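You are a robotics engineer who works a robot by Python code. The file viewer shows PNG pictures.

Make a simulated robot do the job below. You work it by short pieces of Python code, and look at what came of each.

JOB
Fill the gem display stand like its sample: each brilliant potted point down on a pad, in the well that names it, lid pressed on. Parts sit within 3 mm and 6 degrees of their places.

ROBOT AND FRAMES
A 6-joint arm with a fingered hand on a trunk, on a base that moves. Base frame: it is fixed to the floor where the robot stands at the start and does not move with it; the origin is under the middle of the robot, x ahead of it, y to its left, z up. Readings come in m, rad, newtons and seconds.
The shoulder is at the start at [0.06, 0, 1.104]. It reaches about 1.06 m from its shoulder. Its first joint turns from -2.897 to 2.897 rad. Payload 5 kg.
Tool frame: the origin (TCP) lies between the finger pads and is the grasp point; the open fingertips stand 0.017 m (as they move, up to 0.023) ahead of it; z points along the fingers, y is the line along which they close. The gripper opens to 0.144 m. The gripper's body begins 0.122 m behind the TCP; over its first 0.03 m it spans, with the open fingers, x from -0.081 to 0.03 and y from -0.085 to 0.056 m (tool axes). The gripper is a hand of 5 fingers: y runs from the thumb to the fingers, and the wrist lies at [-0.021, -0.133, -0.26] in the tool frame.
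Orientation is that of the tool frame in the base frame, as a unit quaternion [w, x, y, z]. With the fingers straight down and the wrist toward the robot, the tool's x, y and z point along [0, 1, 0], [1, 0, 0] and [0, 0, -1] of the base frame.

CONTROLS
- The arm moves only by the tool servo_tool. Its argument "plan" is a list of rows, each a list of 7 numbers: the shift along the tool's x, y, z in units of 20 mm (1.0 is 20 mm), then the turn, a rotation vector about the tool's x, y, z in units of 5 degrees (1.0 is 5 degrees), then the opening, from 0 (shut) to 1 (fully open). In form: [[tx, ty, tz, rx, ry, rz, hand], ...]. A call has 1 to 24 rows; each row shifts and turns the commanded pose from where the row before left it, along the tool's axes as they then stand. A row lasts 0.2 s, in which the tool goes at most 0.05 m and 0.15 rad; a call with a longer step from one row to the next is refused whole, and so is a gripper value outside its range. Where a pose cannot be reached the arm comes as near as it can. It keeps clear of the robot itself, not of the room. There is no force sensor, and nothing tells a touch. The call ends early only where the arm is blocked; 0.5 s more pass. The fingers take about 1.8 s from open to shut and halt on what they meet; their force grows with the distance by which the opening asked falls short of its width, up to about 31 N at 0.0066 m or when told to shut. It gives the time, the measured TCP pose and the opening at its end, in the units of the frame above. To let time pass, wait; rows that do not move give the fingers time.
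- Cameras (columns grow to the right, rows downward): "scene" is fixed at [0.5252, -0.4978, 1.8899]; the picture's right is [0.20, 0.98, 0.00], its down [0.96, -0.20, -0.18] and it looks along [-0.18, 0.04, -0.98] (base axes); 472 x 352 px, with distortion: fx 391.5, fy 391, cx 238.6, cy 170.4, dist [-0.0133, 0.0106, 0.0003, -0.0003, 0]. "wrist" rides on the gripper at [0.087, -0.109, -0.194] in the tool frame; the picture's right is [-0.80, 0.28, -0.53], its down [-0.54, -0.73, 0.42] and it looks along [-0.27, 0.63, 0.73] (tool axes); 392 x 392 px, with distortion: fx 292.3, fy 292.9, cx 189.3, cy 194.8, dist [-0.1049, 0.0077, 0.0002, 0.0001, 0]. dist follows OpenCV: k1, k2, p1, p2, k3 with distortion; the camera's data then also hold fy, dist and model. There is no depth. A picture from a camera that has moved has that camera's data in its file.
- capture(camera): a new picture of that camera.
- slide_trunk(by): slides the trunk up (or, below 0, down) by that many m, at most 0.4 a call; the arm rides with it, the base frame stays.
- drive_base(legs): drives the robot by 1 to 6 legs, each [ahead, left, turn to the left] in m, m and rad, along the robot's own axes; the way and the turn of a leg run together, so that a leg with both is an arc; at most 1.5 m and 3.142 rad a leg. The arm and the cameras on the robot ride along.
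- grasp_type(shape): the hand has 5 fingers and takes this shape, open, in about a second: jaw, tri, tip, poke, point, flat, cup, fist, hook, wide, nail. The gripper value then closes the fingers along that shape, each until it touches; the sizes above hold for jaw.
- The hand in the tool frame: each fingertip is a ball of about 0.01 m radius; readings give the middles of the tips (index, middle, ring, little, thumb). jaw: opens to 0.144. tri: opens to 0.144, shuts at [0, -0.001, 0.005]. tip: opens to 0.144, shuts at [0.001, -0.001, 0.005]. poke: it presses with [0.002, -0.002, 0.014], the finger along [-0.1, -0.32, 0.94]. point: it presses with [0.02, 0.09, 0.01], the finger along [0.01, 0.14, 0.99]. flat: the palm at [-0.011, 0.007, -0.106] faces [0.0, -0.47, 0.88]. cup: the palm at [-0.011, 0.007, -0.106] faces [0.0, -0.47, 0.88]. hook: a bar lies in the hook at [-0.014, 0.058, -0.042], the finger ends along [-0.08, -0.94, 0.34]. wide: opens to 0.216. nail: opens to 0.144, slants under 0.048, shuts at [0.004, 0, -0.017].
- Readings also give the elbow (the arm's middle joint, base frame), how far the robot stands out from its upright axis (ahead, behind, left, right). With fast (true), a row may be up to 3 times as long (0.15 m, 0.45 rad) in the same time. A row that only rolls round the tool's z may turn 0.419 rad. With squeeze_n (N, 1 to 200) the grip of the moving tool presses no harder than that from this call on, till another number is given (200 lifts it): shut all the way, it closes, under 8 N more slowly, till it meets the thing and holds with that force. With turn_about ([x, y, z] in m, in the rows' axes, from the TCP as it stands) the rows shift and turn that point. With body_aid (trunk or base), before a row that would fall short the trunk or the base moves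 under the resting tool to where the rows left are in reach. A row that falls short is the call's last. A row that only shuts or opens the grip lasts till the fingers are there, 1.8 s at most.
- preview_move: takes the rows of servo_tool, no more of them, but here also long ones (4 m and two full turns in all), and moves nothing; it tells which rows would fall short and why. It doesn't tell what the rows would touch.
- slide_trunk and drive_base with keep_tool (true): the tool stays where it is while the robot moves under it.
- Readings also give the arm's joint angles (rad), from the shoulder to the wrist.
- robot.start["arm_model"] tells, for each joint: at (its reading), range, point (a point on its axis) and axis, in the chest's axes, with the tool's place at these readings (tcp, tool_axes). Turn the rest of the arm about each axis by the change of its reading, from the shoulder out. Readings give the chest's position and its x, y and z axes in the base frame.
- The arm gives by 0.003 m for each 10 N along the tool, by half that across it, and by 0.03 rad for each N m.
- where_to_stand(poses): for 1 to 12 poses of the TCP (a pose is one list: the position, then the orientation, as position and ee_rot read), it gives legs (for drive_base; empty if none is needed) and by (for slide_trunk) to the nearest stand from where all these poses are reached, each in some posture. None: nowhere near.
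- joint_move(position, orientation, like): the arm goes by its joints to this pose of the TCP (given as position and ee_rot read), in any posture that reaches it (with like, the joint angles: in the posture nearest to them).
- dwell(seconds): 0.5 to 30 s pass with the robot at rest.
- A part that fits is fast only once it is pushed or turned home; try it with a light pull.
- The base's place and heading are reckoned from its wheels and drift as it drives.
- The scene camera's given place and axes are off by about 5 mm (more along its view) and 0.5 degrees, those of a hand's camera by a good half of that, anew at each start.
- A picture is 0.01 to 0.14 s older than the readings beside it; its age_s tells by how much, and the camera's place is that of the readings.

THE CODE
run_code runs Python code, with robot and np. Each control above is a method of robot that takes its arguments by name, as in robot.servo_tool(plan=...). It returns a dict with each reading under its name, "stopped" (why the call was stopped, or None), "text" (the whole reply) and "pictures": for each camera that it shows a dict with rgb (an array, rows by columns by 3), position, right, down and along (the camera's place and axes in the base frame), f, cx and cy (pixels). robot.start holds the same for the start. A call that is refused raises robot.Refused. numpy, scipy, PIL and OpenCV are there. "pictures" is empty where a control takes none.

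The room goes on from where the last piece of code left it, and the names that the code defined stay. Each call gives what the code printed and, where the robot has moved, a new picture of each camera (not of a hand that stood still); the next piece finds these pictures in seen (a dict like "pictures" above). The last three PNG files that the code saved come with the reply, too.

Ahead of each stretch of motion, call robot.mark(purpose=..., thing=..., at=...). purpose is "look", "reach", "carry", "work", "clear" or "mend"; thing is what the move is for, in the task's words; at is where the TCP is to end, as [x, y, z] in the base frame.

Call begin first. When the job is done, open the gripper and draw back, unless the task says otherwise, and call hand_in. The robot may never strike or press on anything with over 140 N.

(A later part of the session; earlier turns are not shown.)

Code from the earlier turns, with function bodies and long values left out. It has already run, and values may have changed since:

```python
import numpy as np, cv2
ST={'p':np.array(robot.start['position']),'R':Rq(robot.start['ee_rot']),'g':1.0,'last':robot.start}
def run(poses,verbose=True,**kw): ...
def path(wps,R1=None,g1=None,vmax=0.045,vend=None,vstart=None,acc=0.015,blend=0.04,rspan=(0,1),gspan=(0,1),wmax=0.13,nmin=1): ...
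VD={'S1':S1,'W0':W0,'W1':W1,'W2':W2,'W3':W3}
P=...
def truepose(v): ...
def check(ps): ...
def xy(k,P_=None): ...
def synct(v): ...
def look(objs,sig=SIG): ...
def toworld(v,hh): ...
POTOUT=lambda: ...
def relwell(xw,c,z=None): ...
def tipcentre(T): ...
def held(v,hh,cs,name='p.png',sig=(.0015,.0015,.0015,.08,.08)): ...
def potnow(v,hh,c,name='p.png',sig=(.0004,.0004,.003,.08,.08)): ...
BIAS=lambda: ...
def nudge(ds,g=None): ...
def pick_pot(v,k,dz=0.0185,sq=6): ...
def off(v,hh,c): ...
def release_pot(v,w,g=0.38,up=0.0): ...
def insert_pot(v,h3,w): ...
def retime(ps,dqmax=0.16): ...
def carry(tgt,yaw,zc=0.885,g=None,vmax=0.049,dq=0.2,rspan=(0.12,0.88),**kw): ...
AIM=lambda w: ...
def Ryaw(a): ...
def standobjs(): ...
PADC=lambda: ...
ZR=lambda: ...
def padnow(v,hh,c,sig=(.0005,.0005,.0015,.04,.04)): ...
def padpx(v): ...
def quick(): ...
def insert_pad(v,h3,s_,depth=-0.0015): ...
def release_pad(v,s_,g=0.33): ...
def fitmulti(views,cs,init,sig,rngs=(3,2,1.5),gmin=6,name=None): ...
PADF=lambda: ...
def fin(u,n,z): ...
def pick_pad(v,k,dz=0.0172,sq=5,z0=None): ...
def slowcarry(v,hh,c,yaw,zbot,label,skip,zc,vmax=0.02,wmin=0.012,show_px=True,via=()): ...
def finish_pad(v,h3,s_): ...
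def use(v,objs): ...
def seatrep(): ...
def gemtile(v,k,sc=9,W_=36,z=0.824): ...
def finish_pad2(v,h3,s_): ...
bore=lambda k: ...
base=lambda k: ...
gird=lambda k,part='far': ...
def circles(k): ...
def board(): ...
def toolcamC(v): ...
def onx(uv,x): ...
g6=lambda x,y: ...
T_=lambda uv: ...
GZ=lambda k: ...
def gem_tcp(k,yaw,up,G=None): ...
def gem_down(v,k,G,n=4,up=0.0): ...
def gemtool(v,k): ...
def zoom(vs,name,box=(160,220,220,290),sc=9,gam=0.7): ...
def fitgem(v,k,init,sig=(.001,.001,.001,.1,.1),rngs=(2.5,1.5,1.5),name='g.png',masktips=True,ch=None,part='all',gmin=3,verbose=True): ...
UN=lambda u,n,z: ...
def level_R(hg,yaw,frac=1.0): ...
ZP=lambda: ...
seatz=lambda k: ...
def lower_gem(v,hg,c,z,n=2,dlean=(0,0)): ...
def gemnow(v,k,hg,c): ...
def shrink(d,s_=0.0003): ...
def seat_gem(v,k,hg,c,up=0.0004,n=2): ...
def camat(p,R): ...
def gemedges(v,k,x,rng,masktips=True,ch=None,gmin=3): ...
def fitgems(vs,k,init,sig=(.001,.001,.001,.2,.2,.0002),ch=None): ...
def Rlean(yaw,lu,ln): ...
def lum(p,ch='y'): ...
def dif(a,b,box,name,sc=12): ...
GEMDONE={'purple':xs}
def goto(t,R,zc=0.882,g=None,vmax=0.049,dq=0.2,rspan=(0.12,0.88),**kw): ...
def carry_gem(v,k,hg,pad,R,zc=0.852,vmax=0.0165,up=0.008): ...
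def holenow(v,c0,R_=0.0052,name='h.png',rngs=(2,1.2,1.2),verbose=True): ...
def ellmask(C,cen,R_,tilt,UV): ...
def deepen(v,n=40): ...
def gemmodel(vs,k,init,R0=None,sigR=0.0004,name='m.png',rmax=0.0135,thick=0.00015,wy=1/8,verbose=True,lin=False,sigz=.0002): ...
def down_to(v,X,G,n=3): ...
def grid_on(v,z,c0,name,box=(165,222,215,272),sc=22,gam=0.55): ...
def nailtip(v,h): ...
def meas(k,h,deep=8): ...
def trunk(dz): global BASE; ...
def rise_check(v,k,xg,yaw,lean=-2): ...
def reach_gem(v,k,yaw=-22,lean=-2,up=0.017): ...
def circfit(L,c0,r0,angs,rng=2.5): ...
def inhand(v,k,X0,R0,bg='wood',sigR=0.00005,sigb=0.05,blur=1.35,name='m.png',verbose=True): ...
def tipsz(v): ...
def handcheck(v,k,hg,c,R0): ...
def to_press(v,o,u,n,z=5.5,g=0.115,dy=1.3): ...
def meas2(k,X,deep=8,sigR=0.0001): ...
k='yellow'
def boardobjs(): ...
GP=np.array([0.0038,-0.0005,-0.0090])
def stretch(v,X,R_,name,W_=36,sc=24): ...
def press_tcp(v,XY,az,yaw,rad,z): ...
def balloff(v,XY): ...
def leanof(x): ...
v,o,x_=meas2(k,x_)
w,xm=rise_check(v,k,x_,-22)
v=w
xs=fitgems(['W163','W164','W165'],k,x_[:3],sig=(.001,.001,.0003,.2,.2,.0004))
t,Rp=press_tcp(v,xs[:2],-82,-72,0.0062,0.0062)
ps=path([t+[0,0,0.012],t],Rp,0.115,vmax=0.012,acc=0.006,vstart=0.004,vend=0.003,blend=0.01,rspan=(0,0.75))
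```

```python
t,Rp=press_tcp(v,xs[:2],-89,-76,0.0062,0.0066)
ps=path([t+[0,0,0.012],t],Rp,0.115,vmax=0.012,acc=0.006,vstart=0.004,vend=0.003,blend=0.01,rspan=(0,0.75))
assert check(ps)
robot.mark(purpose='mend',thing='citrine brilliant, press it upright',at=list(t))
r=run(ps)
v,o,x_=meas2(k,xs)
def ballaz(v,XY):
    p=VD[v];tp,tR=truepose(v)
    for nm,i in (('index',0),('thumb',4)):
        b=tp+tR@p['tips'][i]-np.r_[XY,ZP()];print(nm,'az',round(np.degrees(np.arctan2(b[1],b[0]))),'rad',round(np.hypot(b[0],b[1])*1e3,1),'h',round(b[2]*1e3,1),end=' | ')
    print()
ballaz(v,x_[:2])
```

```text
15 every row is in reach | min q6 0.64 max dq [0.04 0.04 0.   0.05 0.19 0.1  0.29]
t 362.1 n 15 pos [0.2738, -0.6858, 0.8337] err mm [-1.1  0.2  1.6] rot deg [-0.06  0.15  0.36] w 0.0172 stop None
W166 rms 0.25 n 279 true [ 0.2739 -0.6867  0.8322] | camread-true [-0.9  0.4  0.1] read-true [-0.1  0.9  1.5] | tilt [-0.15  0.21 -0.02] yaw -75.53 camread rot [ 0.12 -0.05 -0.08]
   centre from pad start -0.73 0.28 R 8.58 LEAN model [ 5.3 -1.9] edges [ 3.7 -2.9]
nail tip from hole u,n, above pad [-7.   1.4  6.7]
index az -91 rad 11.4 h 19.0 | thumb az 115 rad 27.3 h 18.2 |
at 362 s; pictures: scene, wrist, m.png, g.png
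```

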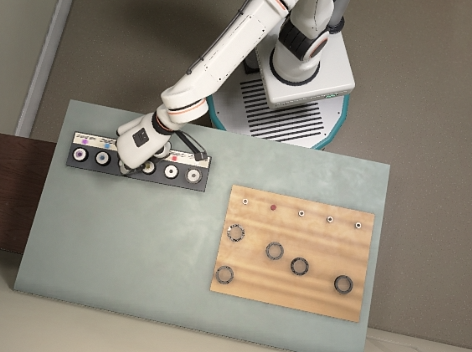

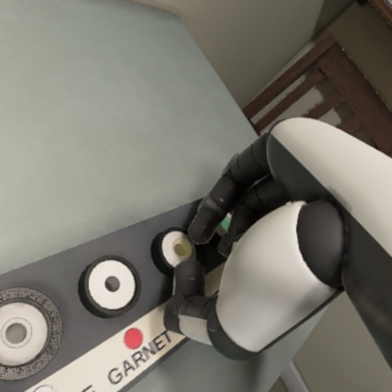

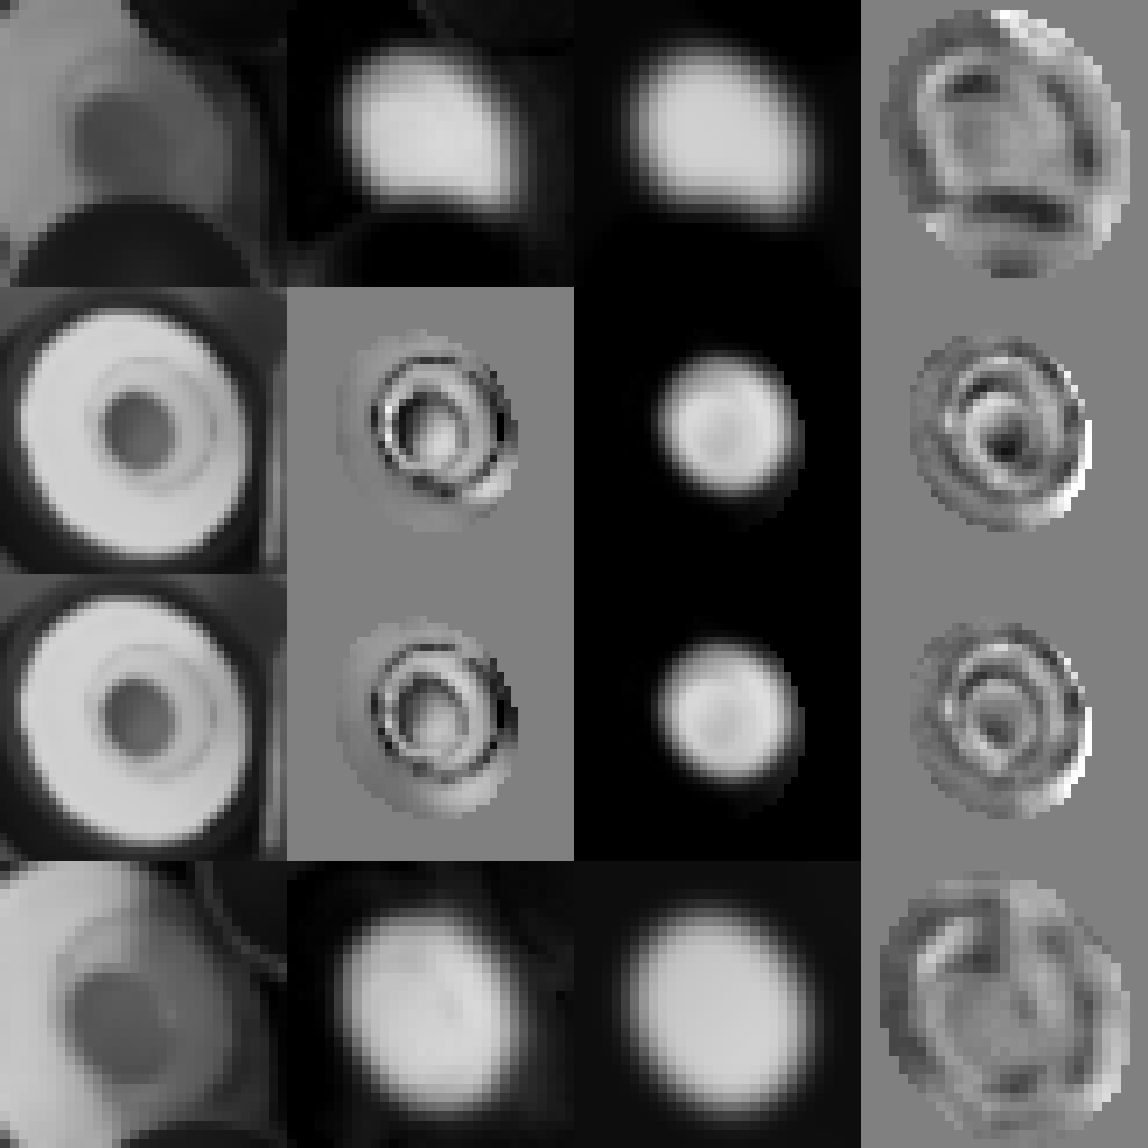

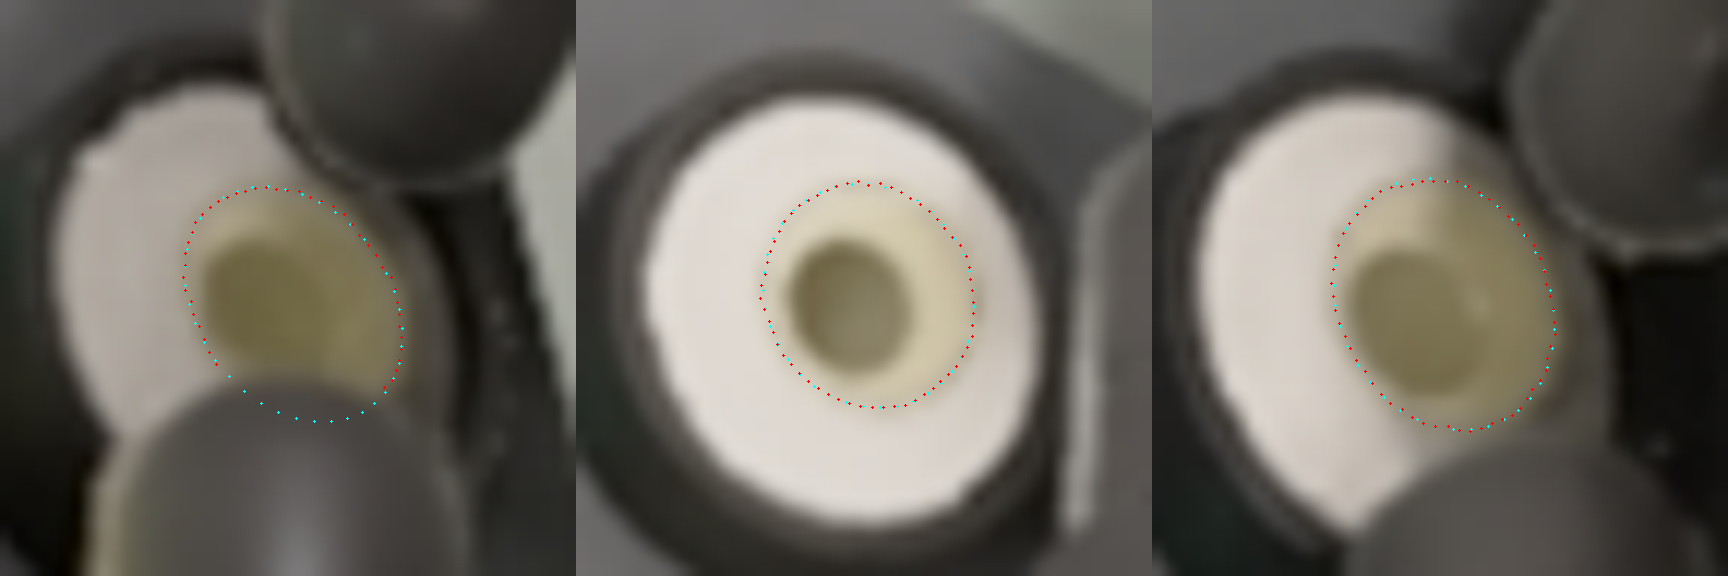

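```python
robot.mark(purpose='mend',thing='citrine brilliant, press it upright',at=list(ST['p']-[0,0,0.0035]))
r=trunk(-2.2)
v,o,x_=meas2(k,x_);ballaz(v,x_[:2])
```

```text
W167 rms 0.24 n 274 true [ 0.2745 -0.6861  0.8293] | camread-true [0.4 0.8 0.4] read-true [-0.7  0.2  0.5] | tilt [-0.14  0.26 -0.02] yaw -75.51 camread rot [ 0.12 -0.08 -0.03]
   centre from pad start -0.65 0.27 R 8.53 LEAN model [ 4.  -2.5] edges [ 3.4 -1.6]
nail tip from hole u,n, above pad [-6.3  1.7  3.7]
index az -88 rad 10.8 h 16.0 | thumb az 113 rad 27.6 h 15.2 |
at 363 s; pictures: scene, wrist, m.png, g.png
```

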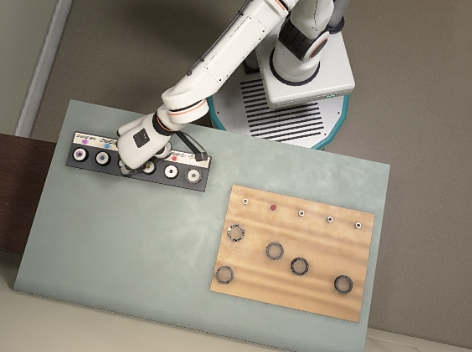

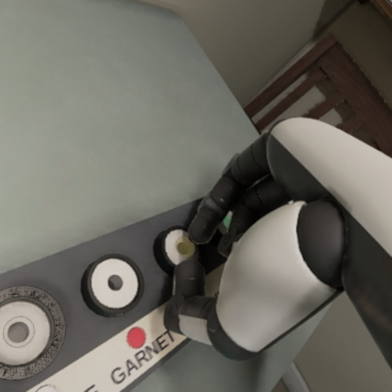

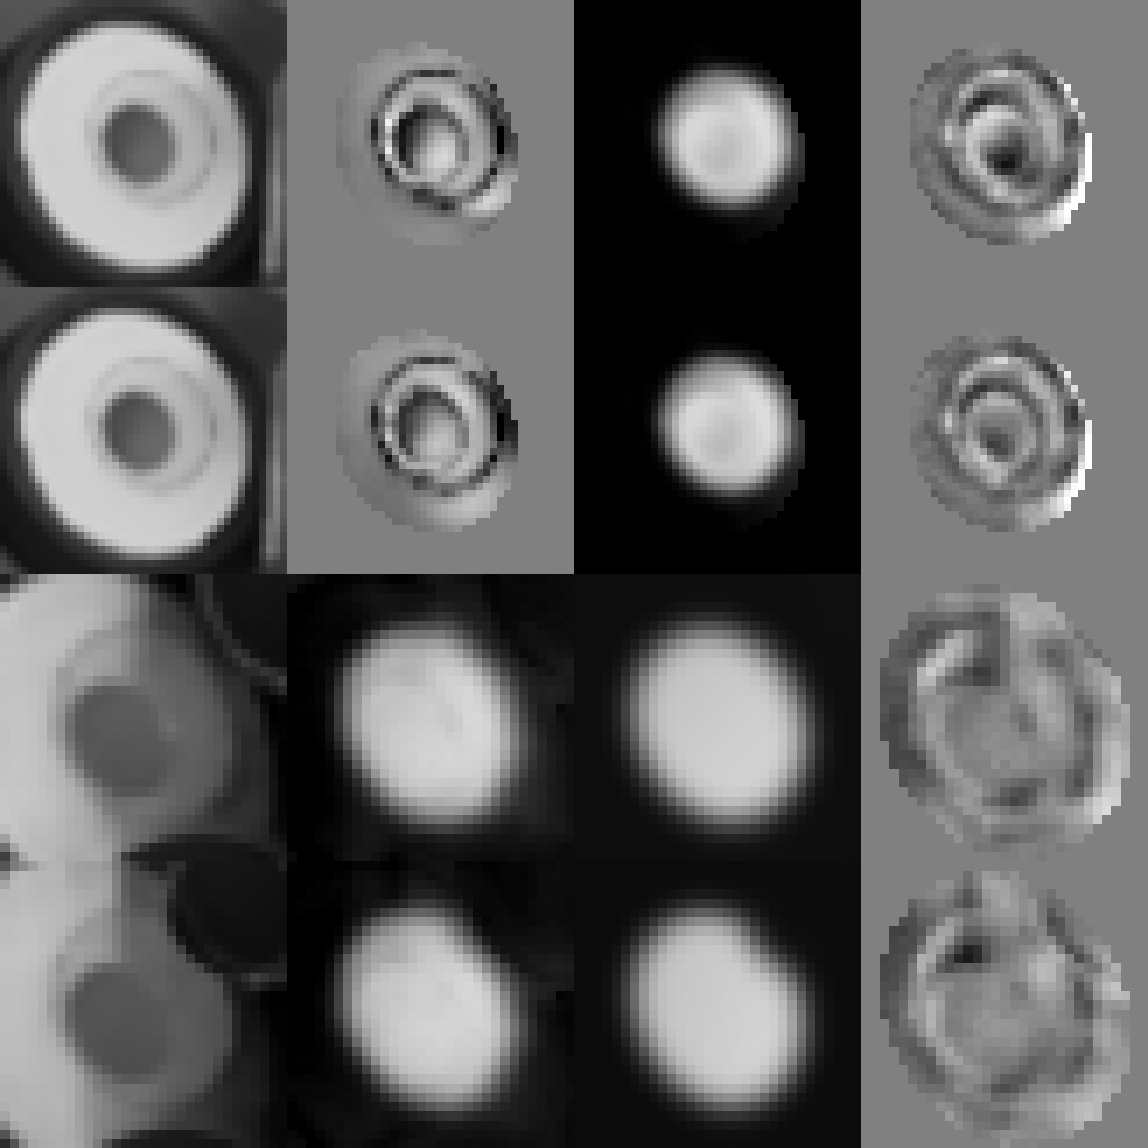

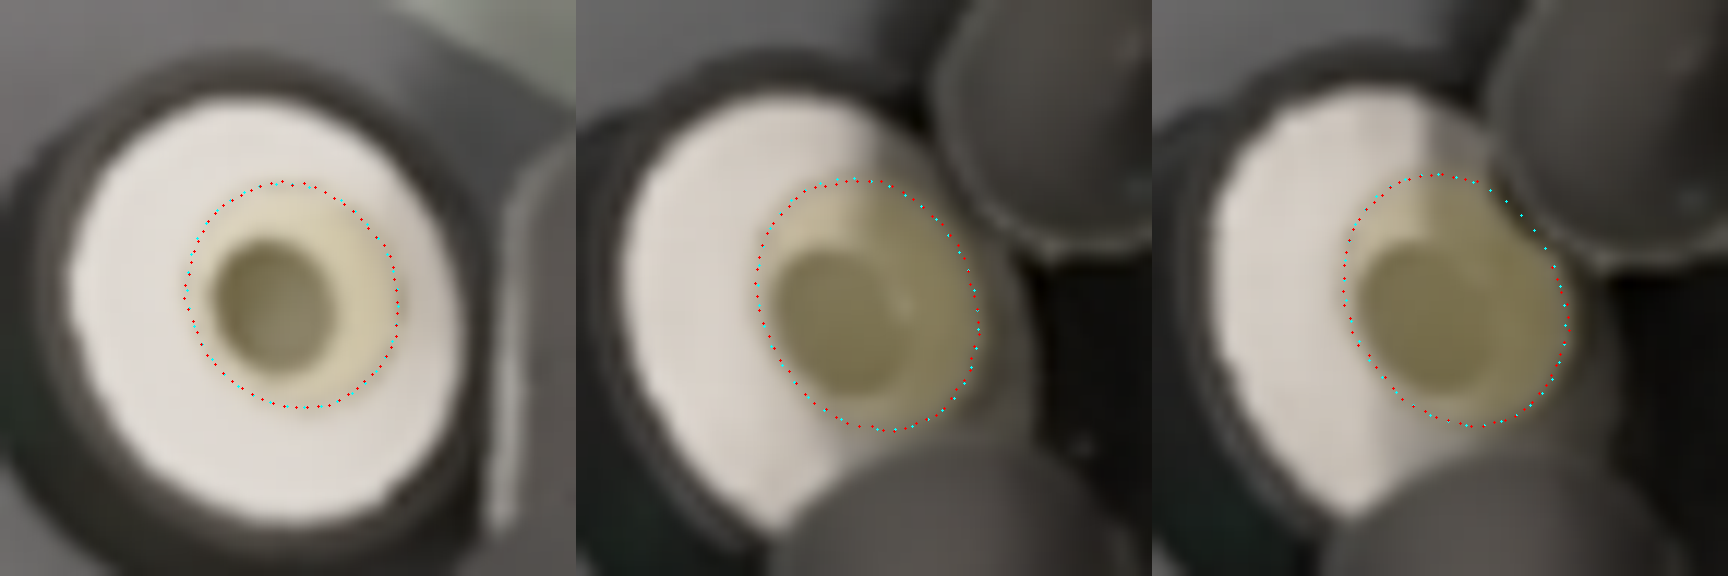

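```python
r=trunk(-0.5)
v,o,x_=meas2(k,x_);ballaz(v,x_[:2])
```

```text
W168 rms 0.27 n 281 true [ 0.2745 -0.6861  0.8295] | camread-true [0.4 0.7 0.4] read-true [-0.7  0.1  0.5] | tilt [-0.17  0.27 -0.02] yaw -75.5 camread rot [ 0.13 -0.09 -0.03]
   centre from pad start -0.62 0.28 R 8.52 LEAN model [ 4.  -1.8] edges [ 3.6 -2.1]
nail tip from hole u,n, above pad [-6.3  1.7  4. ]
index az -88 rad 10.9 h 16.3 | thumb az 113 rad 27.6 h 15.5 |
at 363 s; pictures: scene, wrist, m.png, g.png
```

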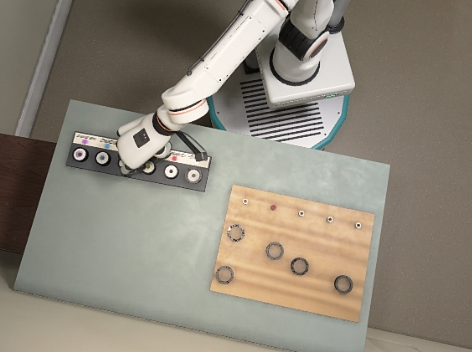

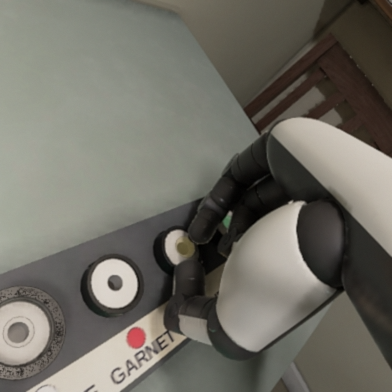

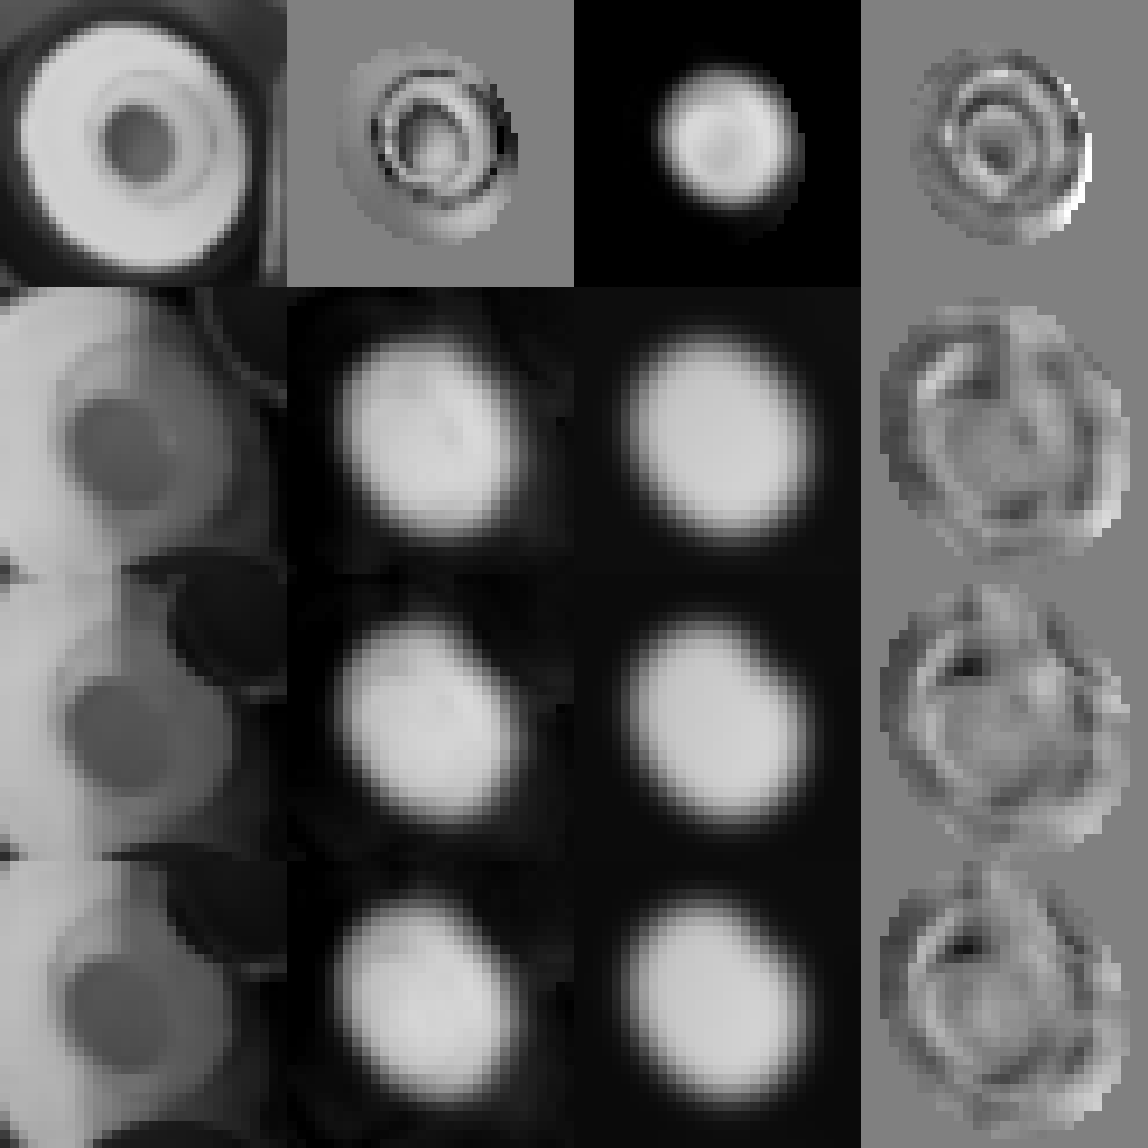

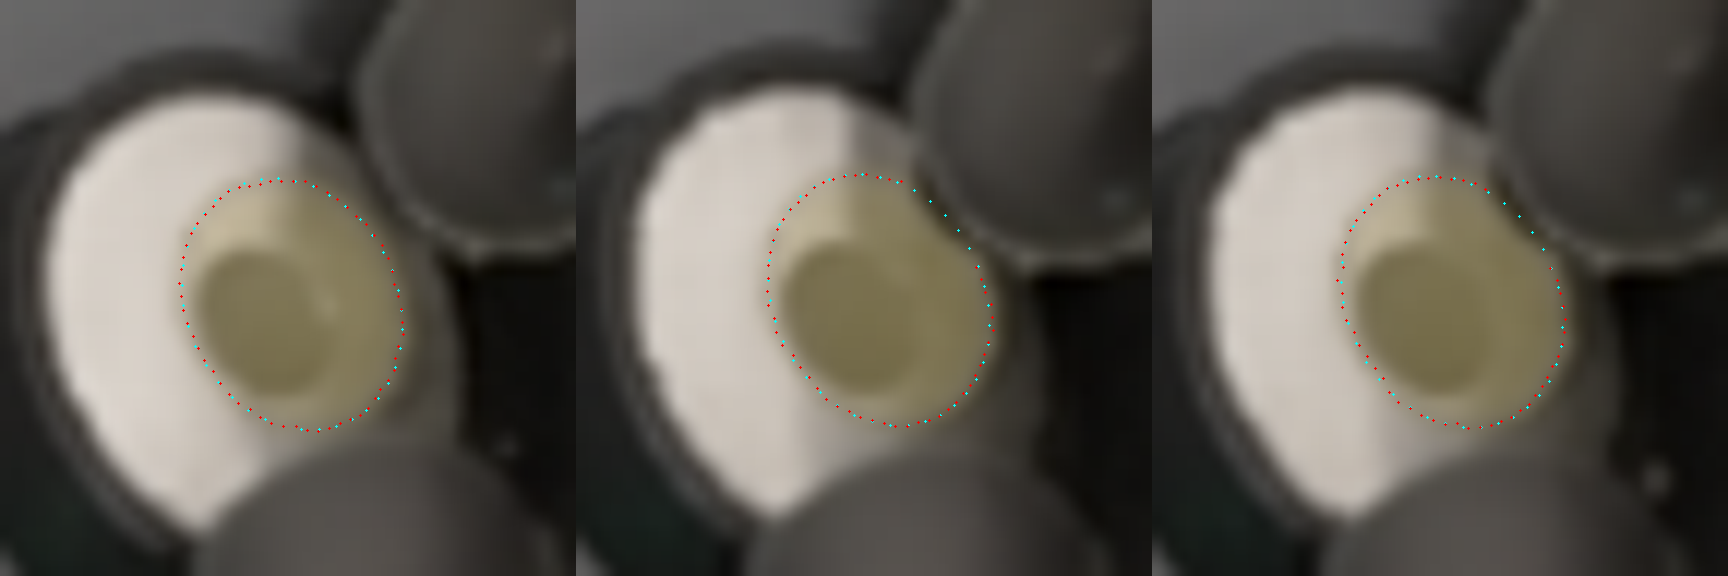

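```python
print(r['chest_position'] if 'chest_position' in r else [kk for kk in r.keys()])
r=trunk(-0.3)
v,o,x_=meas2(k,x_);ballaz(v,x_[:2])
print(r['chest_position'] if 'chest_position' in r else '')
```

```text
['stopped', 'text', 'time', 'position', 'ee_rot', 'gripper_width', 'shape', 'fingertips', 'joint angles', 'elbow', 'trunk travel left (down, up)', 'robot x, y, heading', 'stands out', 'chest position', 'chest axes', 'pictures']
W169 rms 0.27 n 278 true [ 0.2745 -0.6861  0.8296] | camread-true [0.3 0.7 0.3] read-true [-0.7  0.1  0.5] | tilt [-0.17  0.27 -0.02] yaw -75.5 camread rot [ 0.13 -0.09 -0.03]
   centre from pad start -0.65 0.28 R 8.54 LEAN model [ 3.8 -2. ] edges [ 3.8 -1.3]
nail tip from hole u,n, above pad [-6.4  1.7  4.1]
index az -88 rad 10.9 h 16.4 | thumb az 113 rad 27.6 h 15.6 |
at 364 s; pictures: scene, wrist, m.png, g.png
```

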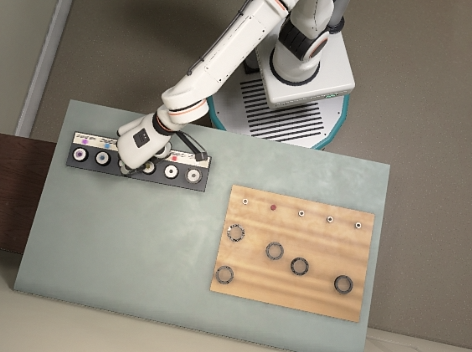

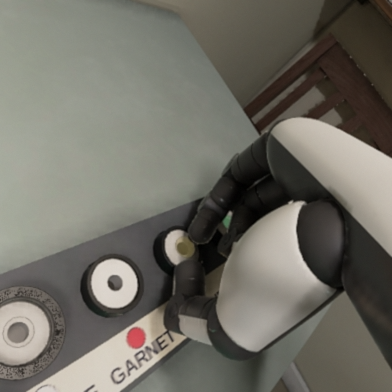

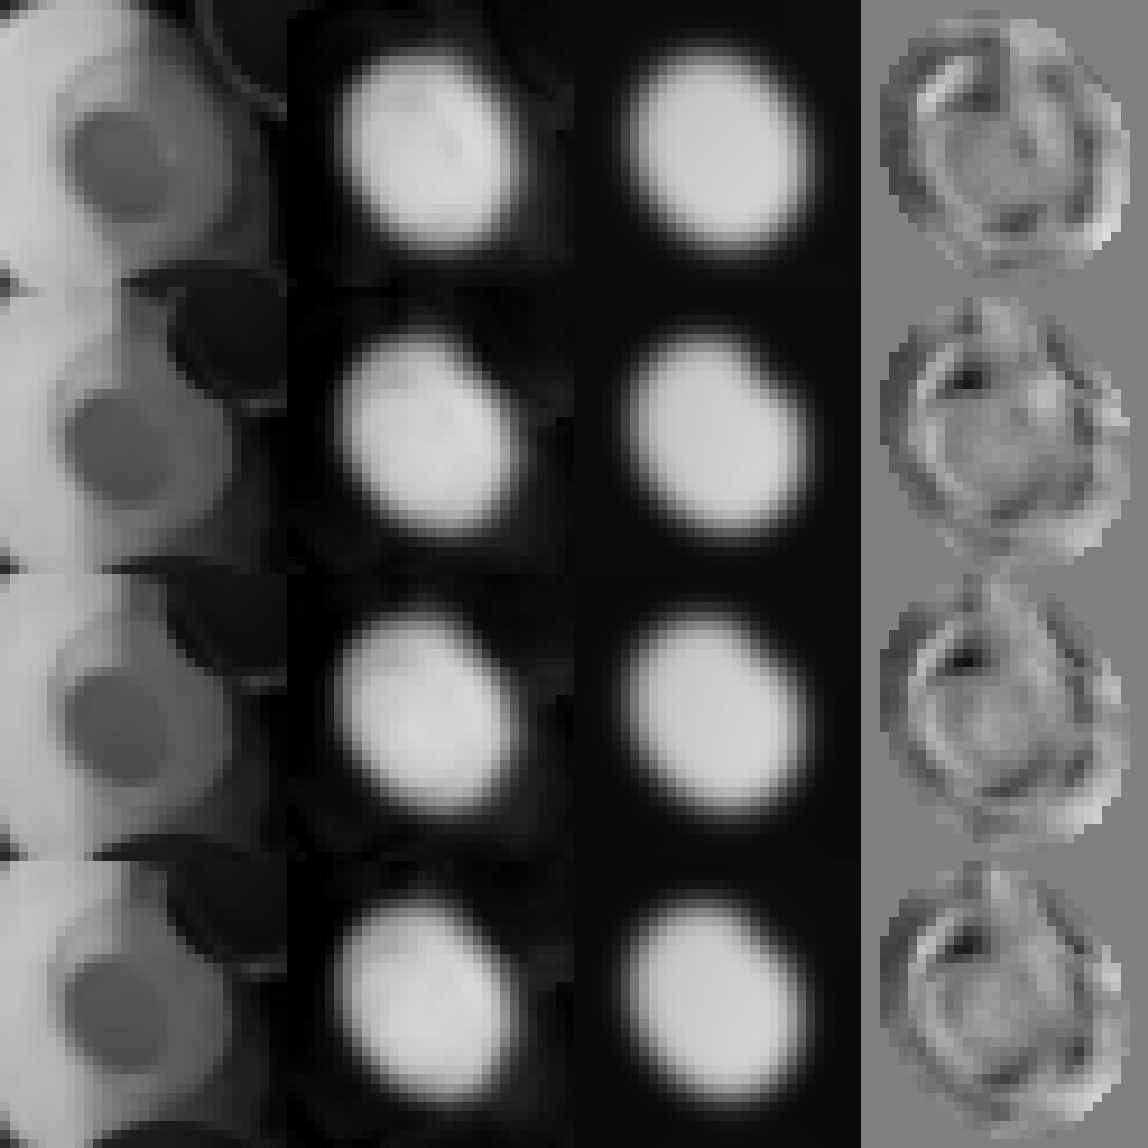

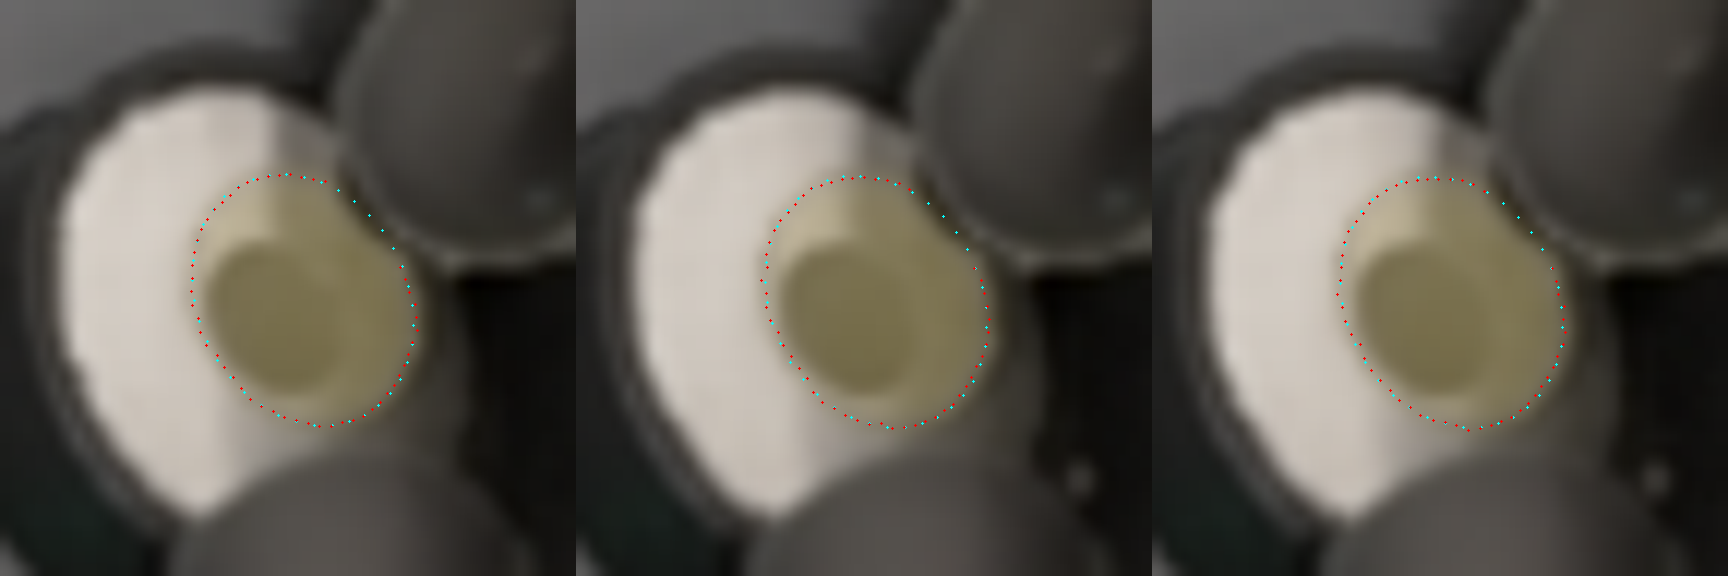

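```python
r=trunk(-0.58)
v,o,x_=meas2(k,x_);ballaz(v,x_[:2]);print(r['chest position'],r['joint angles'])
```

```text
W170 rms 0.3 n 279 true [ 0.2741 -0.6862  0.8281] | camread-true [-0.4 -0.1  0.2] read-true [-1.3 -0.4  0.5] | tilt [-0.29  0.1  -0.01] yaw -75.49 camread rot [ 0.12 -0.09 -0.01]
   centre from pad start 0.15 -0.4 R 8.5 LEAN model [ 1.2 -0.1] edges [0.5 0.1]
nail tip from hole u,n, above pad [-7.3  2.   2.7]
index az -89 rad 11.9 h 15.0 | thumb az 114 rad 26.7 h 14.1 | 
[-0.0759, -0.185, 0.833] [0.997, -0.026, 0.0, 1.957, -0.574, 0.649, 0.426]
at 365 s; pictures: scene, wrist, m.png, g.png
```

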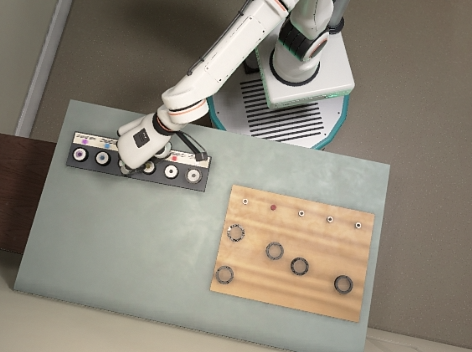

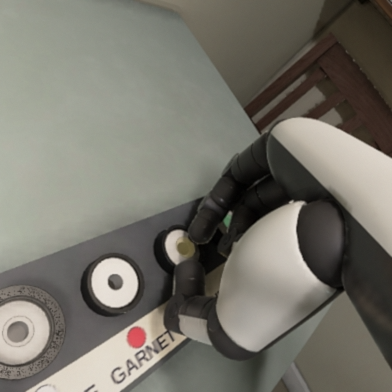

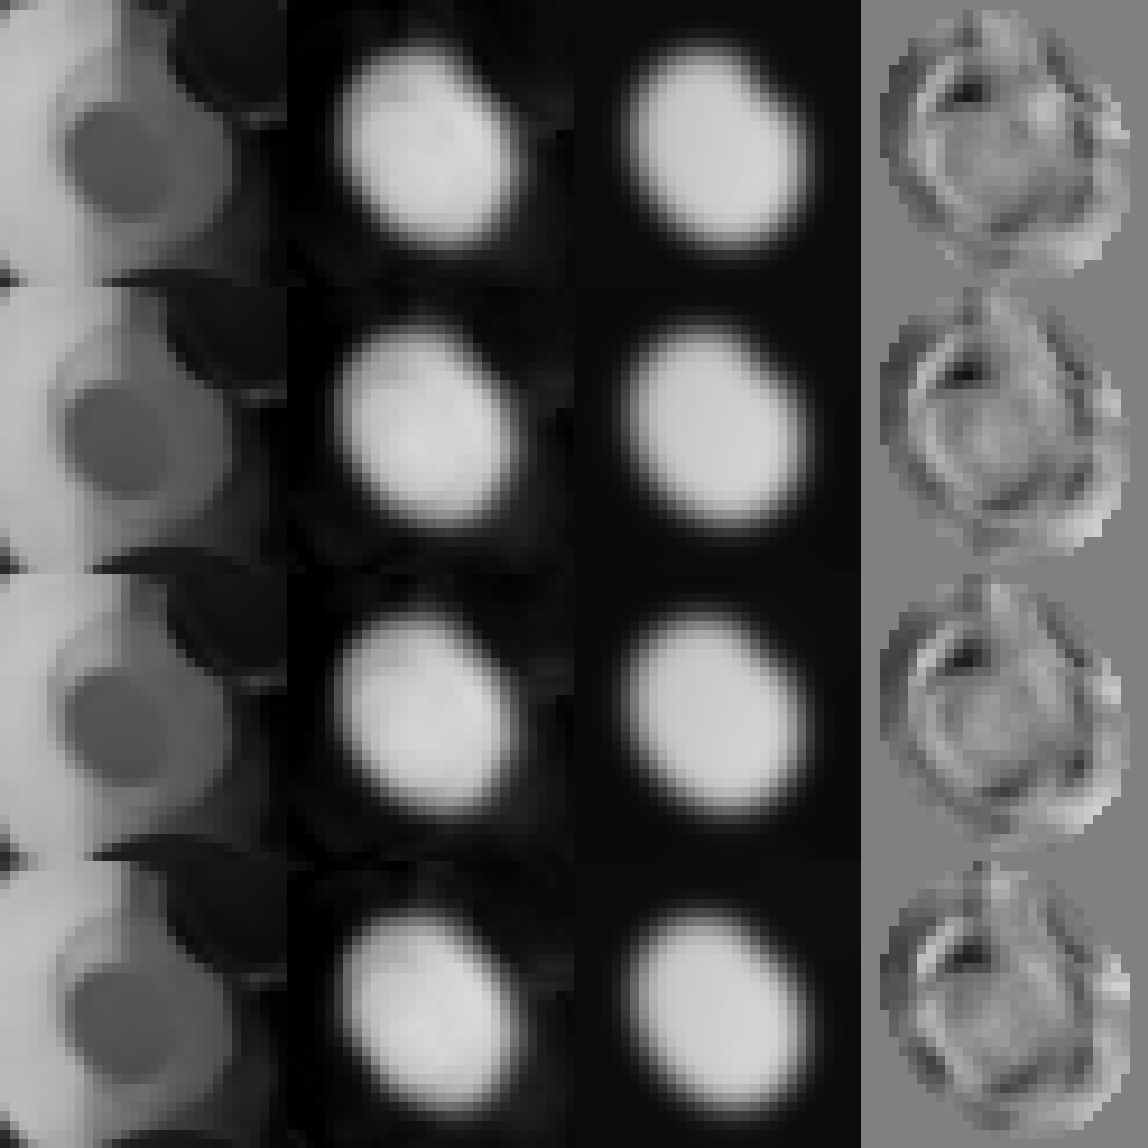

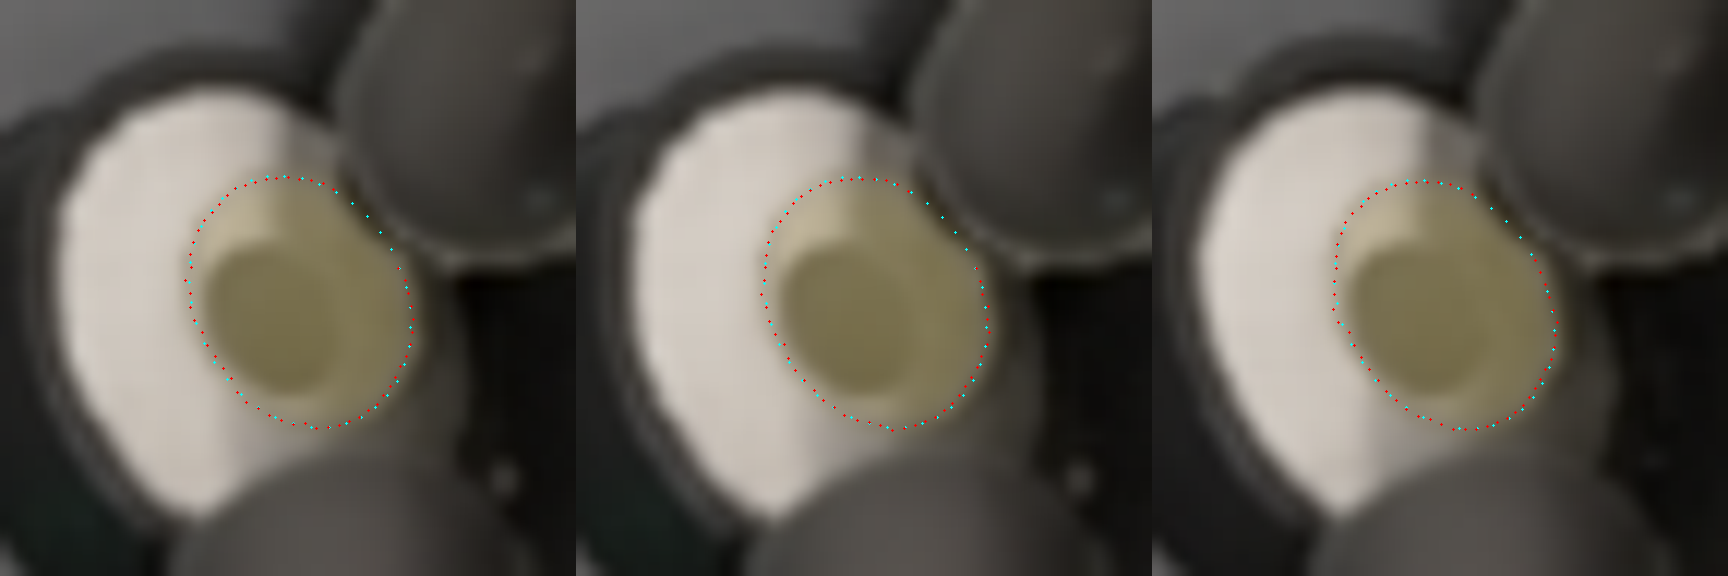

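```python
robot.mark(purpose='clear',thing='citrine brilliant',at=list(ST['p']+[0,0,0.006]))
r=trunk(+6)
v,o,x_=meas2(k,x_);ballaz(v,x_[:2])
print('red',xy('red'),P['redR'],GZ('red'),seatz('red'),xy('inpad5'))
```

```text
W171 rms 0.28 n 270 true [ 0.2747 -0.686   0.834 ] | camread-true [-0.3 -0.4 -0. ] read-true [-1.3  0.2 -1.2] | tilt [-0.19  0.27 -0.02] yaw -75.45 camread rot [ 0.1  -0.06  0.04]
   centre from pad start -0.08 -0.18 R 8.4 LEAN model [4.4 1. ] edges [0.8 0.7]
nail tip from hole u,n, above pad [-6.7  2.3  8.5]
index az -86 rad 11.5 h 20.8 | thumb az 113 rad 26.9 h 20.0 | 
red [ 0.4581215  -0.37791804] 0.007116835539621715 0.8261206183634635 0.8327018312082713 [ 0.30772121 -0.6319687 ]
at 365 s; pictures: scene, wrist, m.png, g.png
```

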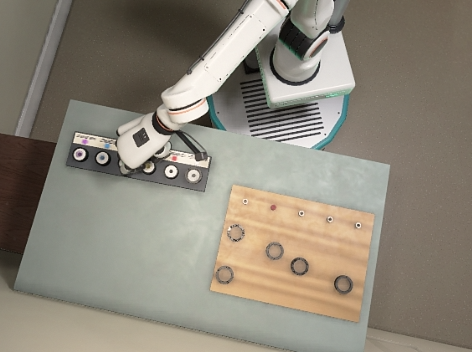

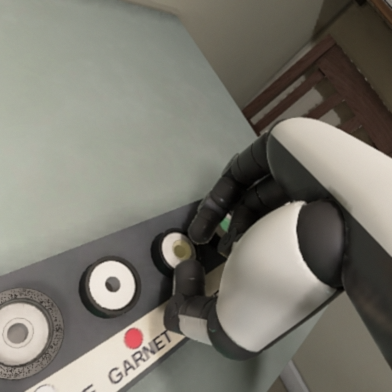

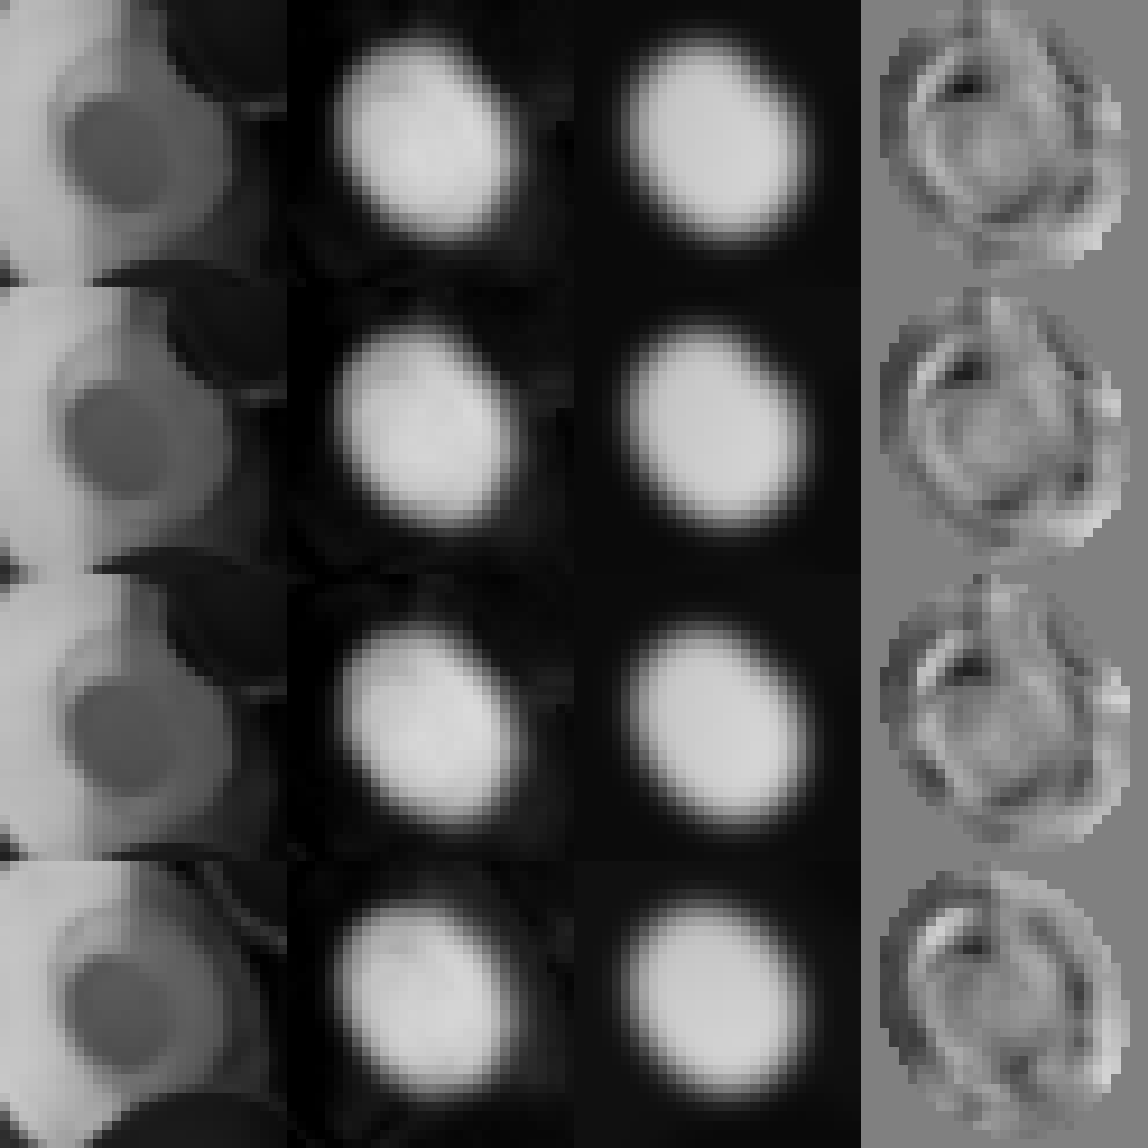

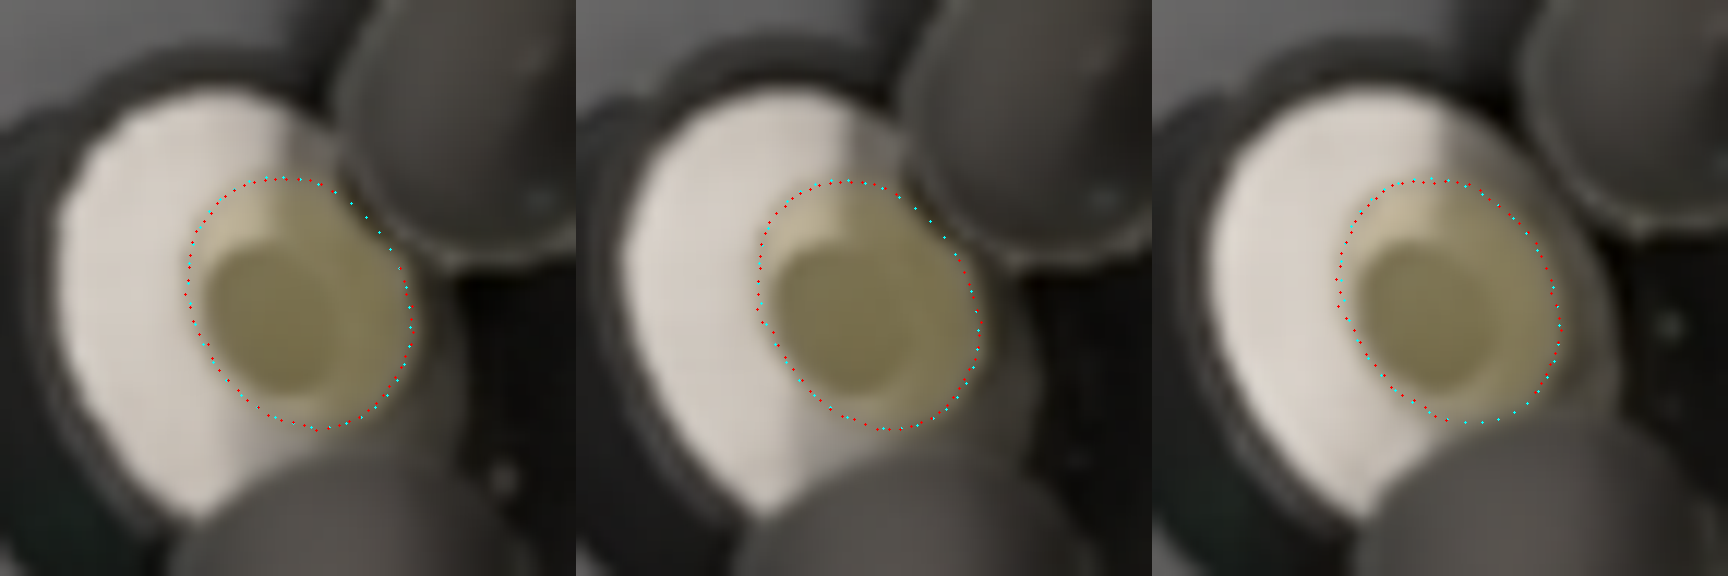

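```python
GEMDONE['yellow']=x_.copy()
k='red'
v=reach_gem(v,k,lean=-6)
deepen(v,6)
X=fitgem(v,k,np.r_[xy(k),GZ(k)],sig=(.001,.001,.0003,.1,.1))
```

```text
15
15 every row is in reach | min q6 0.61 max dq [0.06 0.05 0.   0.04 0.11 0.05 0.13]
t 369.5 n 15 pos [0.457, -0.3827, 0.8337] err mm [-1.1 -1.7 -0.1] rot deg [ 0.21 -0.15 -0.18] w 0.0167 stop None
W172 rms 0.1 n 202 true [ 0.4571 -0.3828  0.8343] | camread-true [ 0.5 -0.4  0.9] read-true [-0.1  0.1 -0.6] | tilt [ 5.67 -2.58  0.45] yaw -22.7 camread rot [ 0.01 -0.06 -0.01]
girdle in tool [ 3.9 -1.6  8.6]
W172 red [ 0.4579 -0.3779  0.8261] leans u,n [-4.3 -1. ] sd [2.1 2.1] n 36 rms 0.15 | in tool [ 3.8 -1.8  8.6]
at 370 s; pictures: scene, wrist, g.png
```

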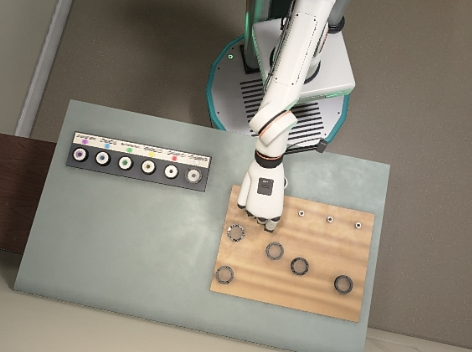

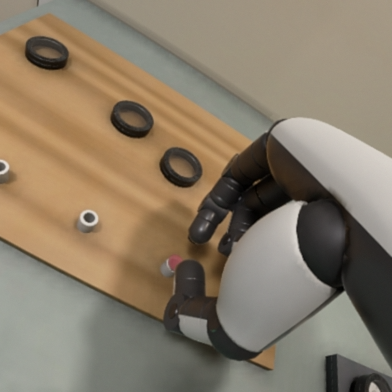

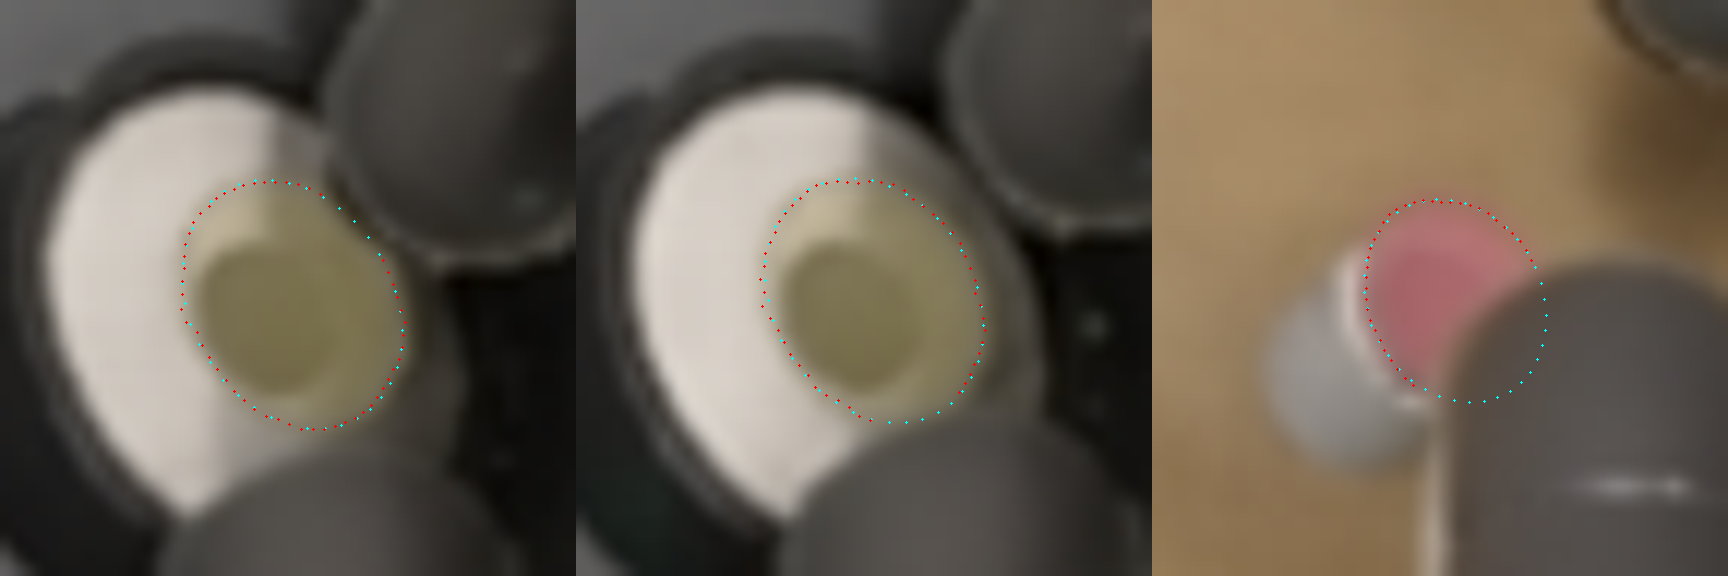

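```python
Xr=np.r_[0.5*(X[:2]+xy(k)),GZ(k)]
robot.mark(purpose='reach',thing='garnet brilliant',at=list(Xr-ST['R']@GP))
r=run(down_to(v,Xr,GP,4))
v=look(boardobjs());deepen(v,6);gemtool(v,k)
X=fitgem(v,k,Xr,sig=(.001,.001,.0001,.1,.1))
```

```text
t 370.6 n 4 pos [0.4585, -0.3817, 0.8184] err mm [ 0.6 -0.5  1.6] rot deg [0.08 0.13 0.08] w 0.0163 stop None
W173 rms 0.1 n 225 true [ 0.4587 -0.3819  0.8176] | camread-true [ 0.3  0.4 -0.2] read-true [-0.2  0.2  0.8] | tilt [ 5.71 -2.54  0.44] yaw -22.72 camread rot [-0.01 -0.   -0.04]
girdle in tool [ 4.4 -1.5 -8.3]
W173 red [ 0.4579 -0.3778  0.8261] leans u,n [-0.9 -1.1] sd [1.3 2.4] n 37 rms 0.14 | in tool [ 4.4 -1.7 -8.3]
at 371 s; pictures: scene, wrist, g.png
```

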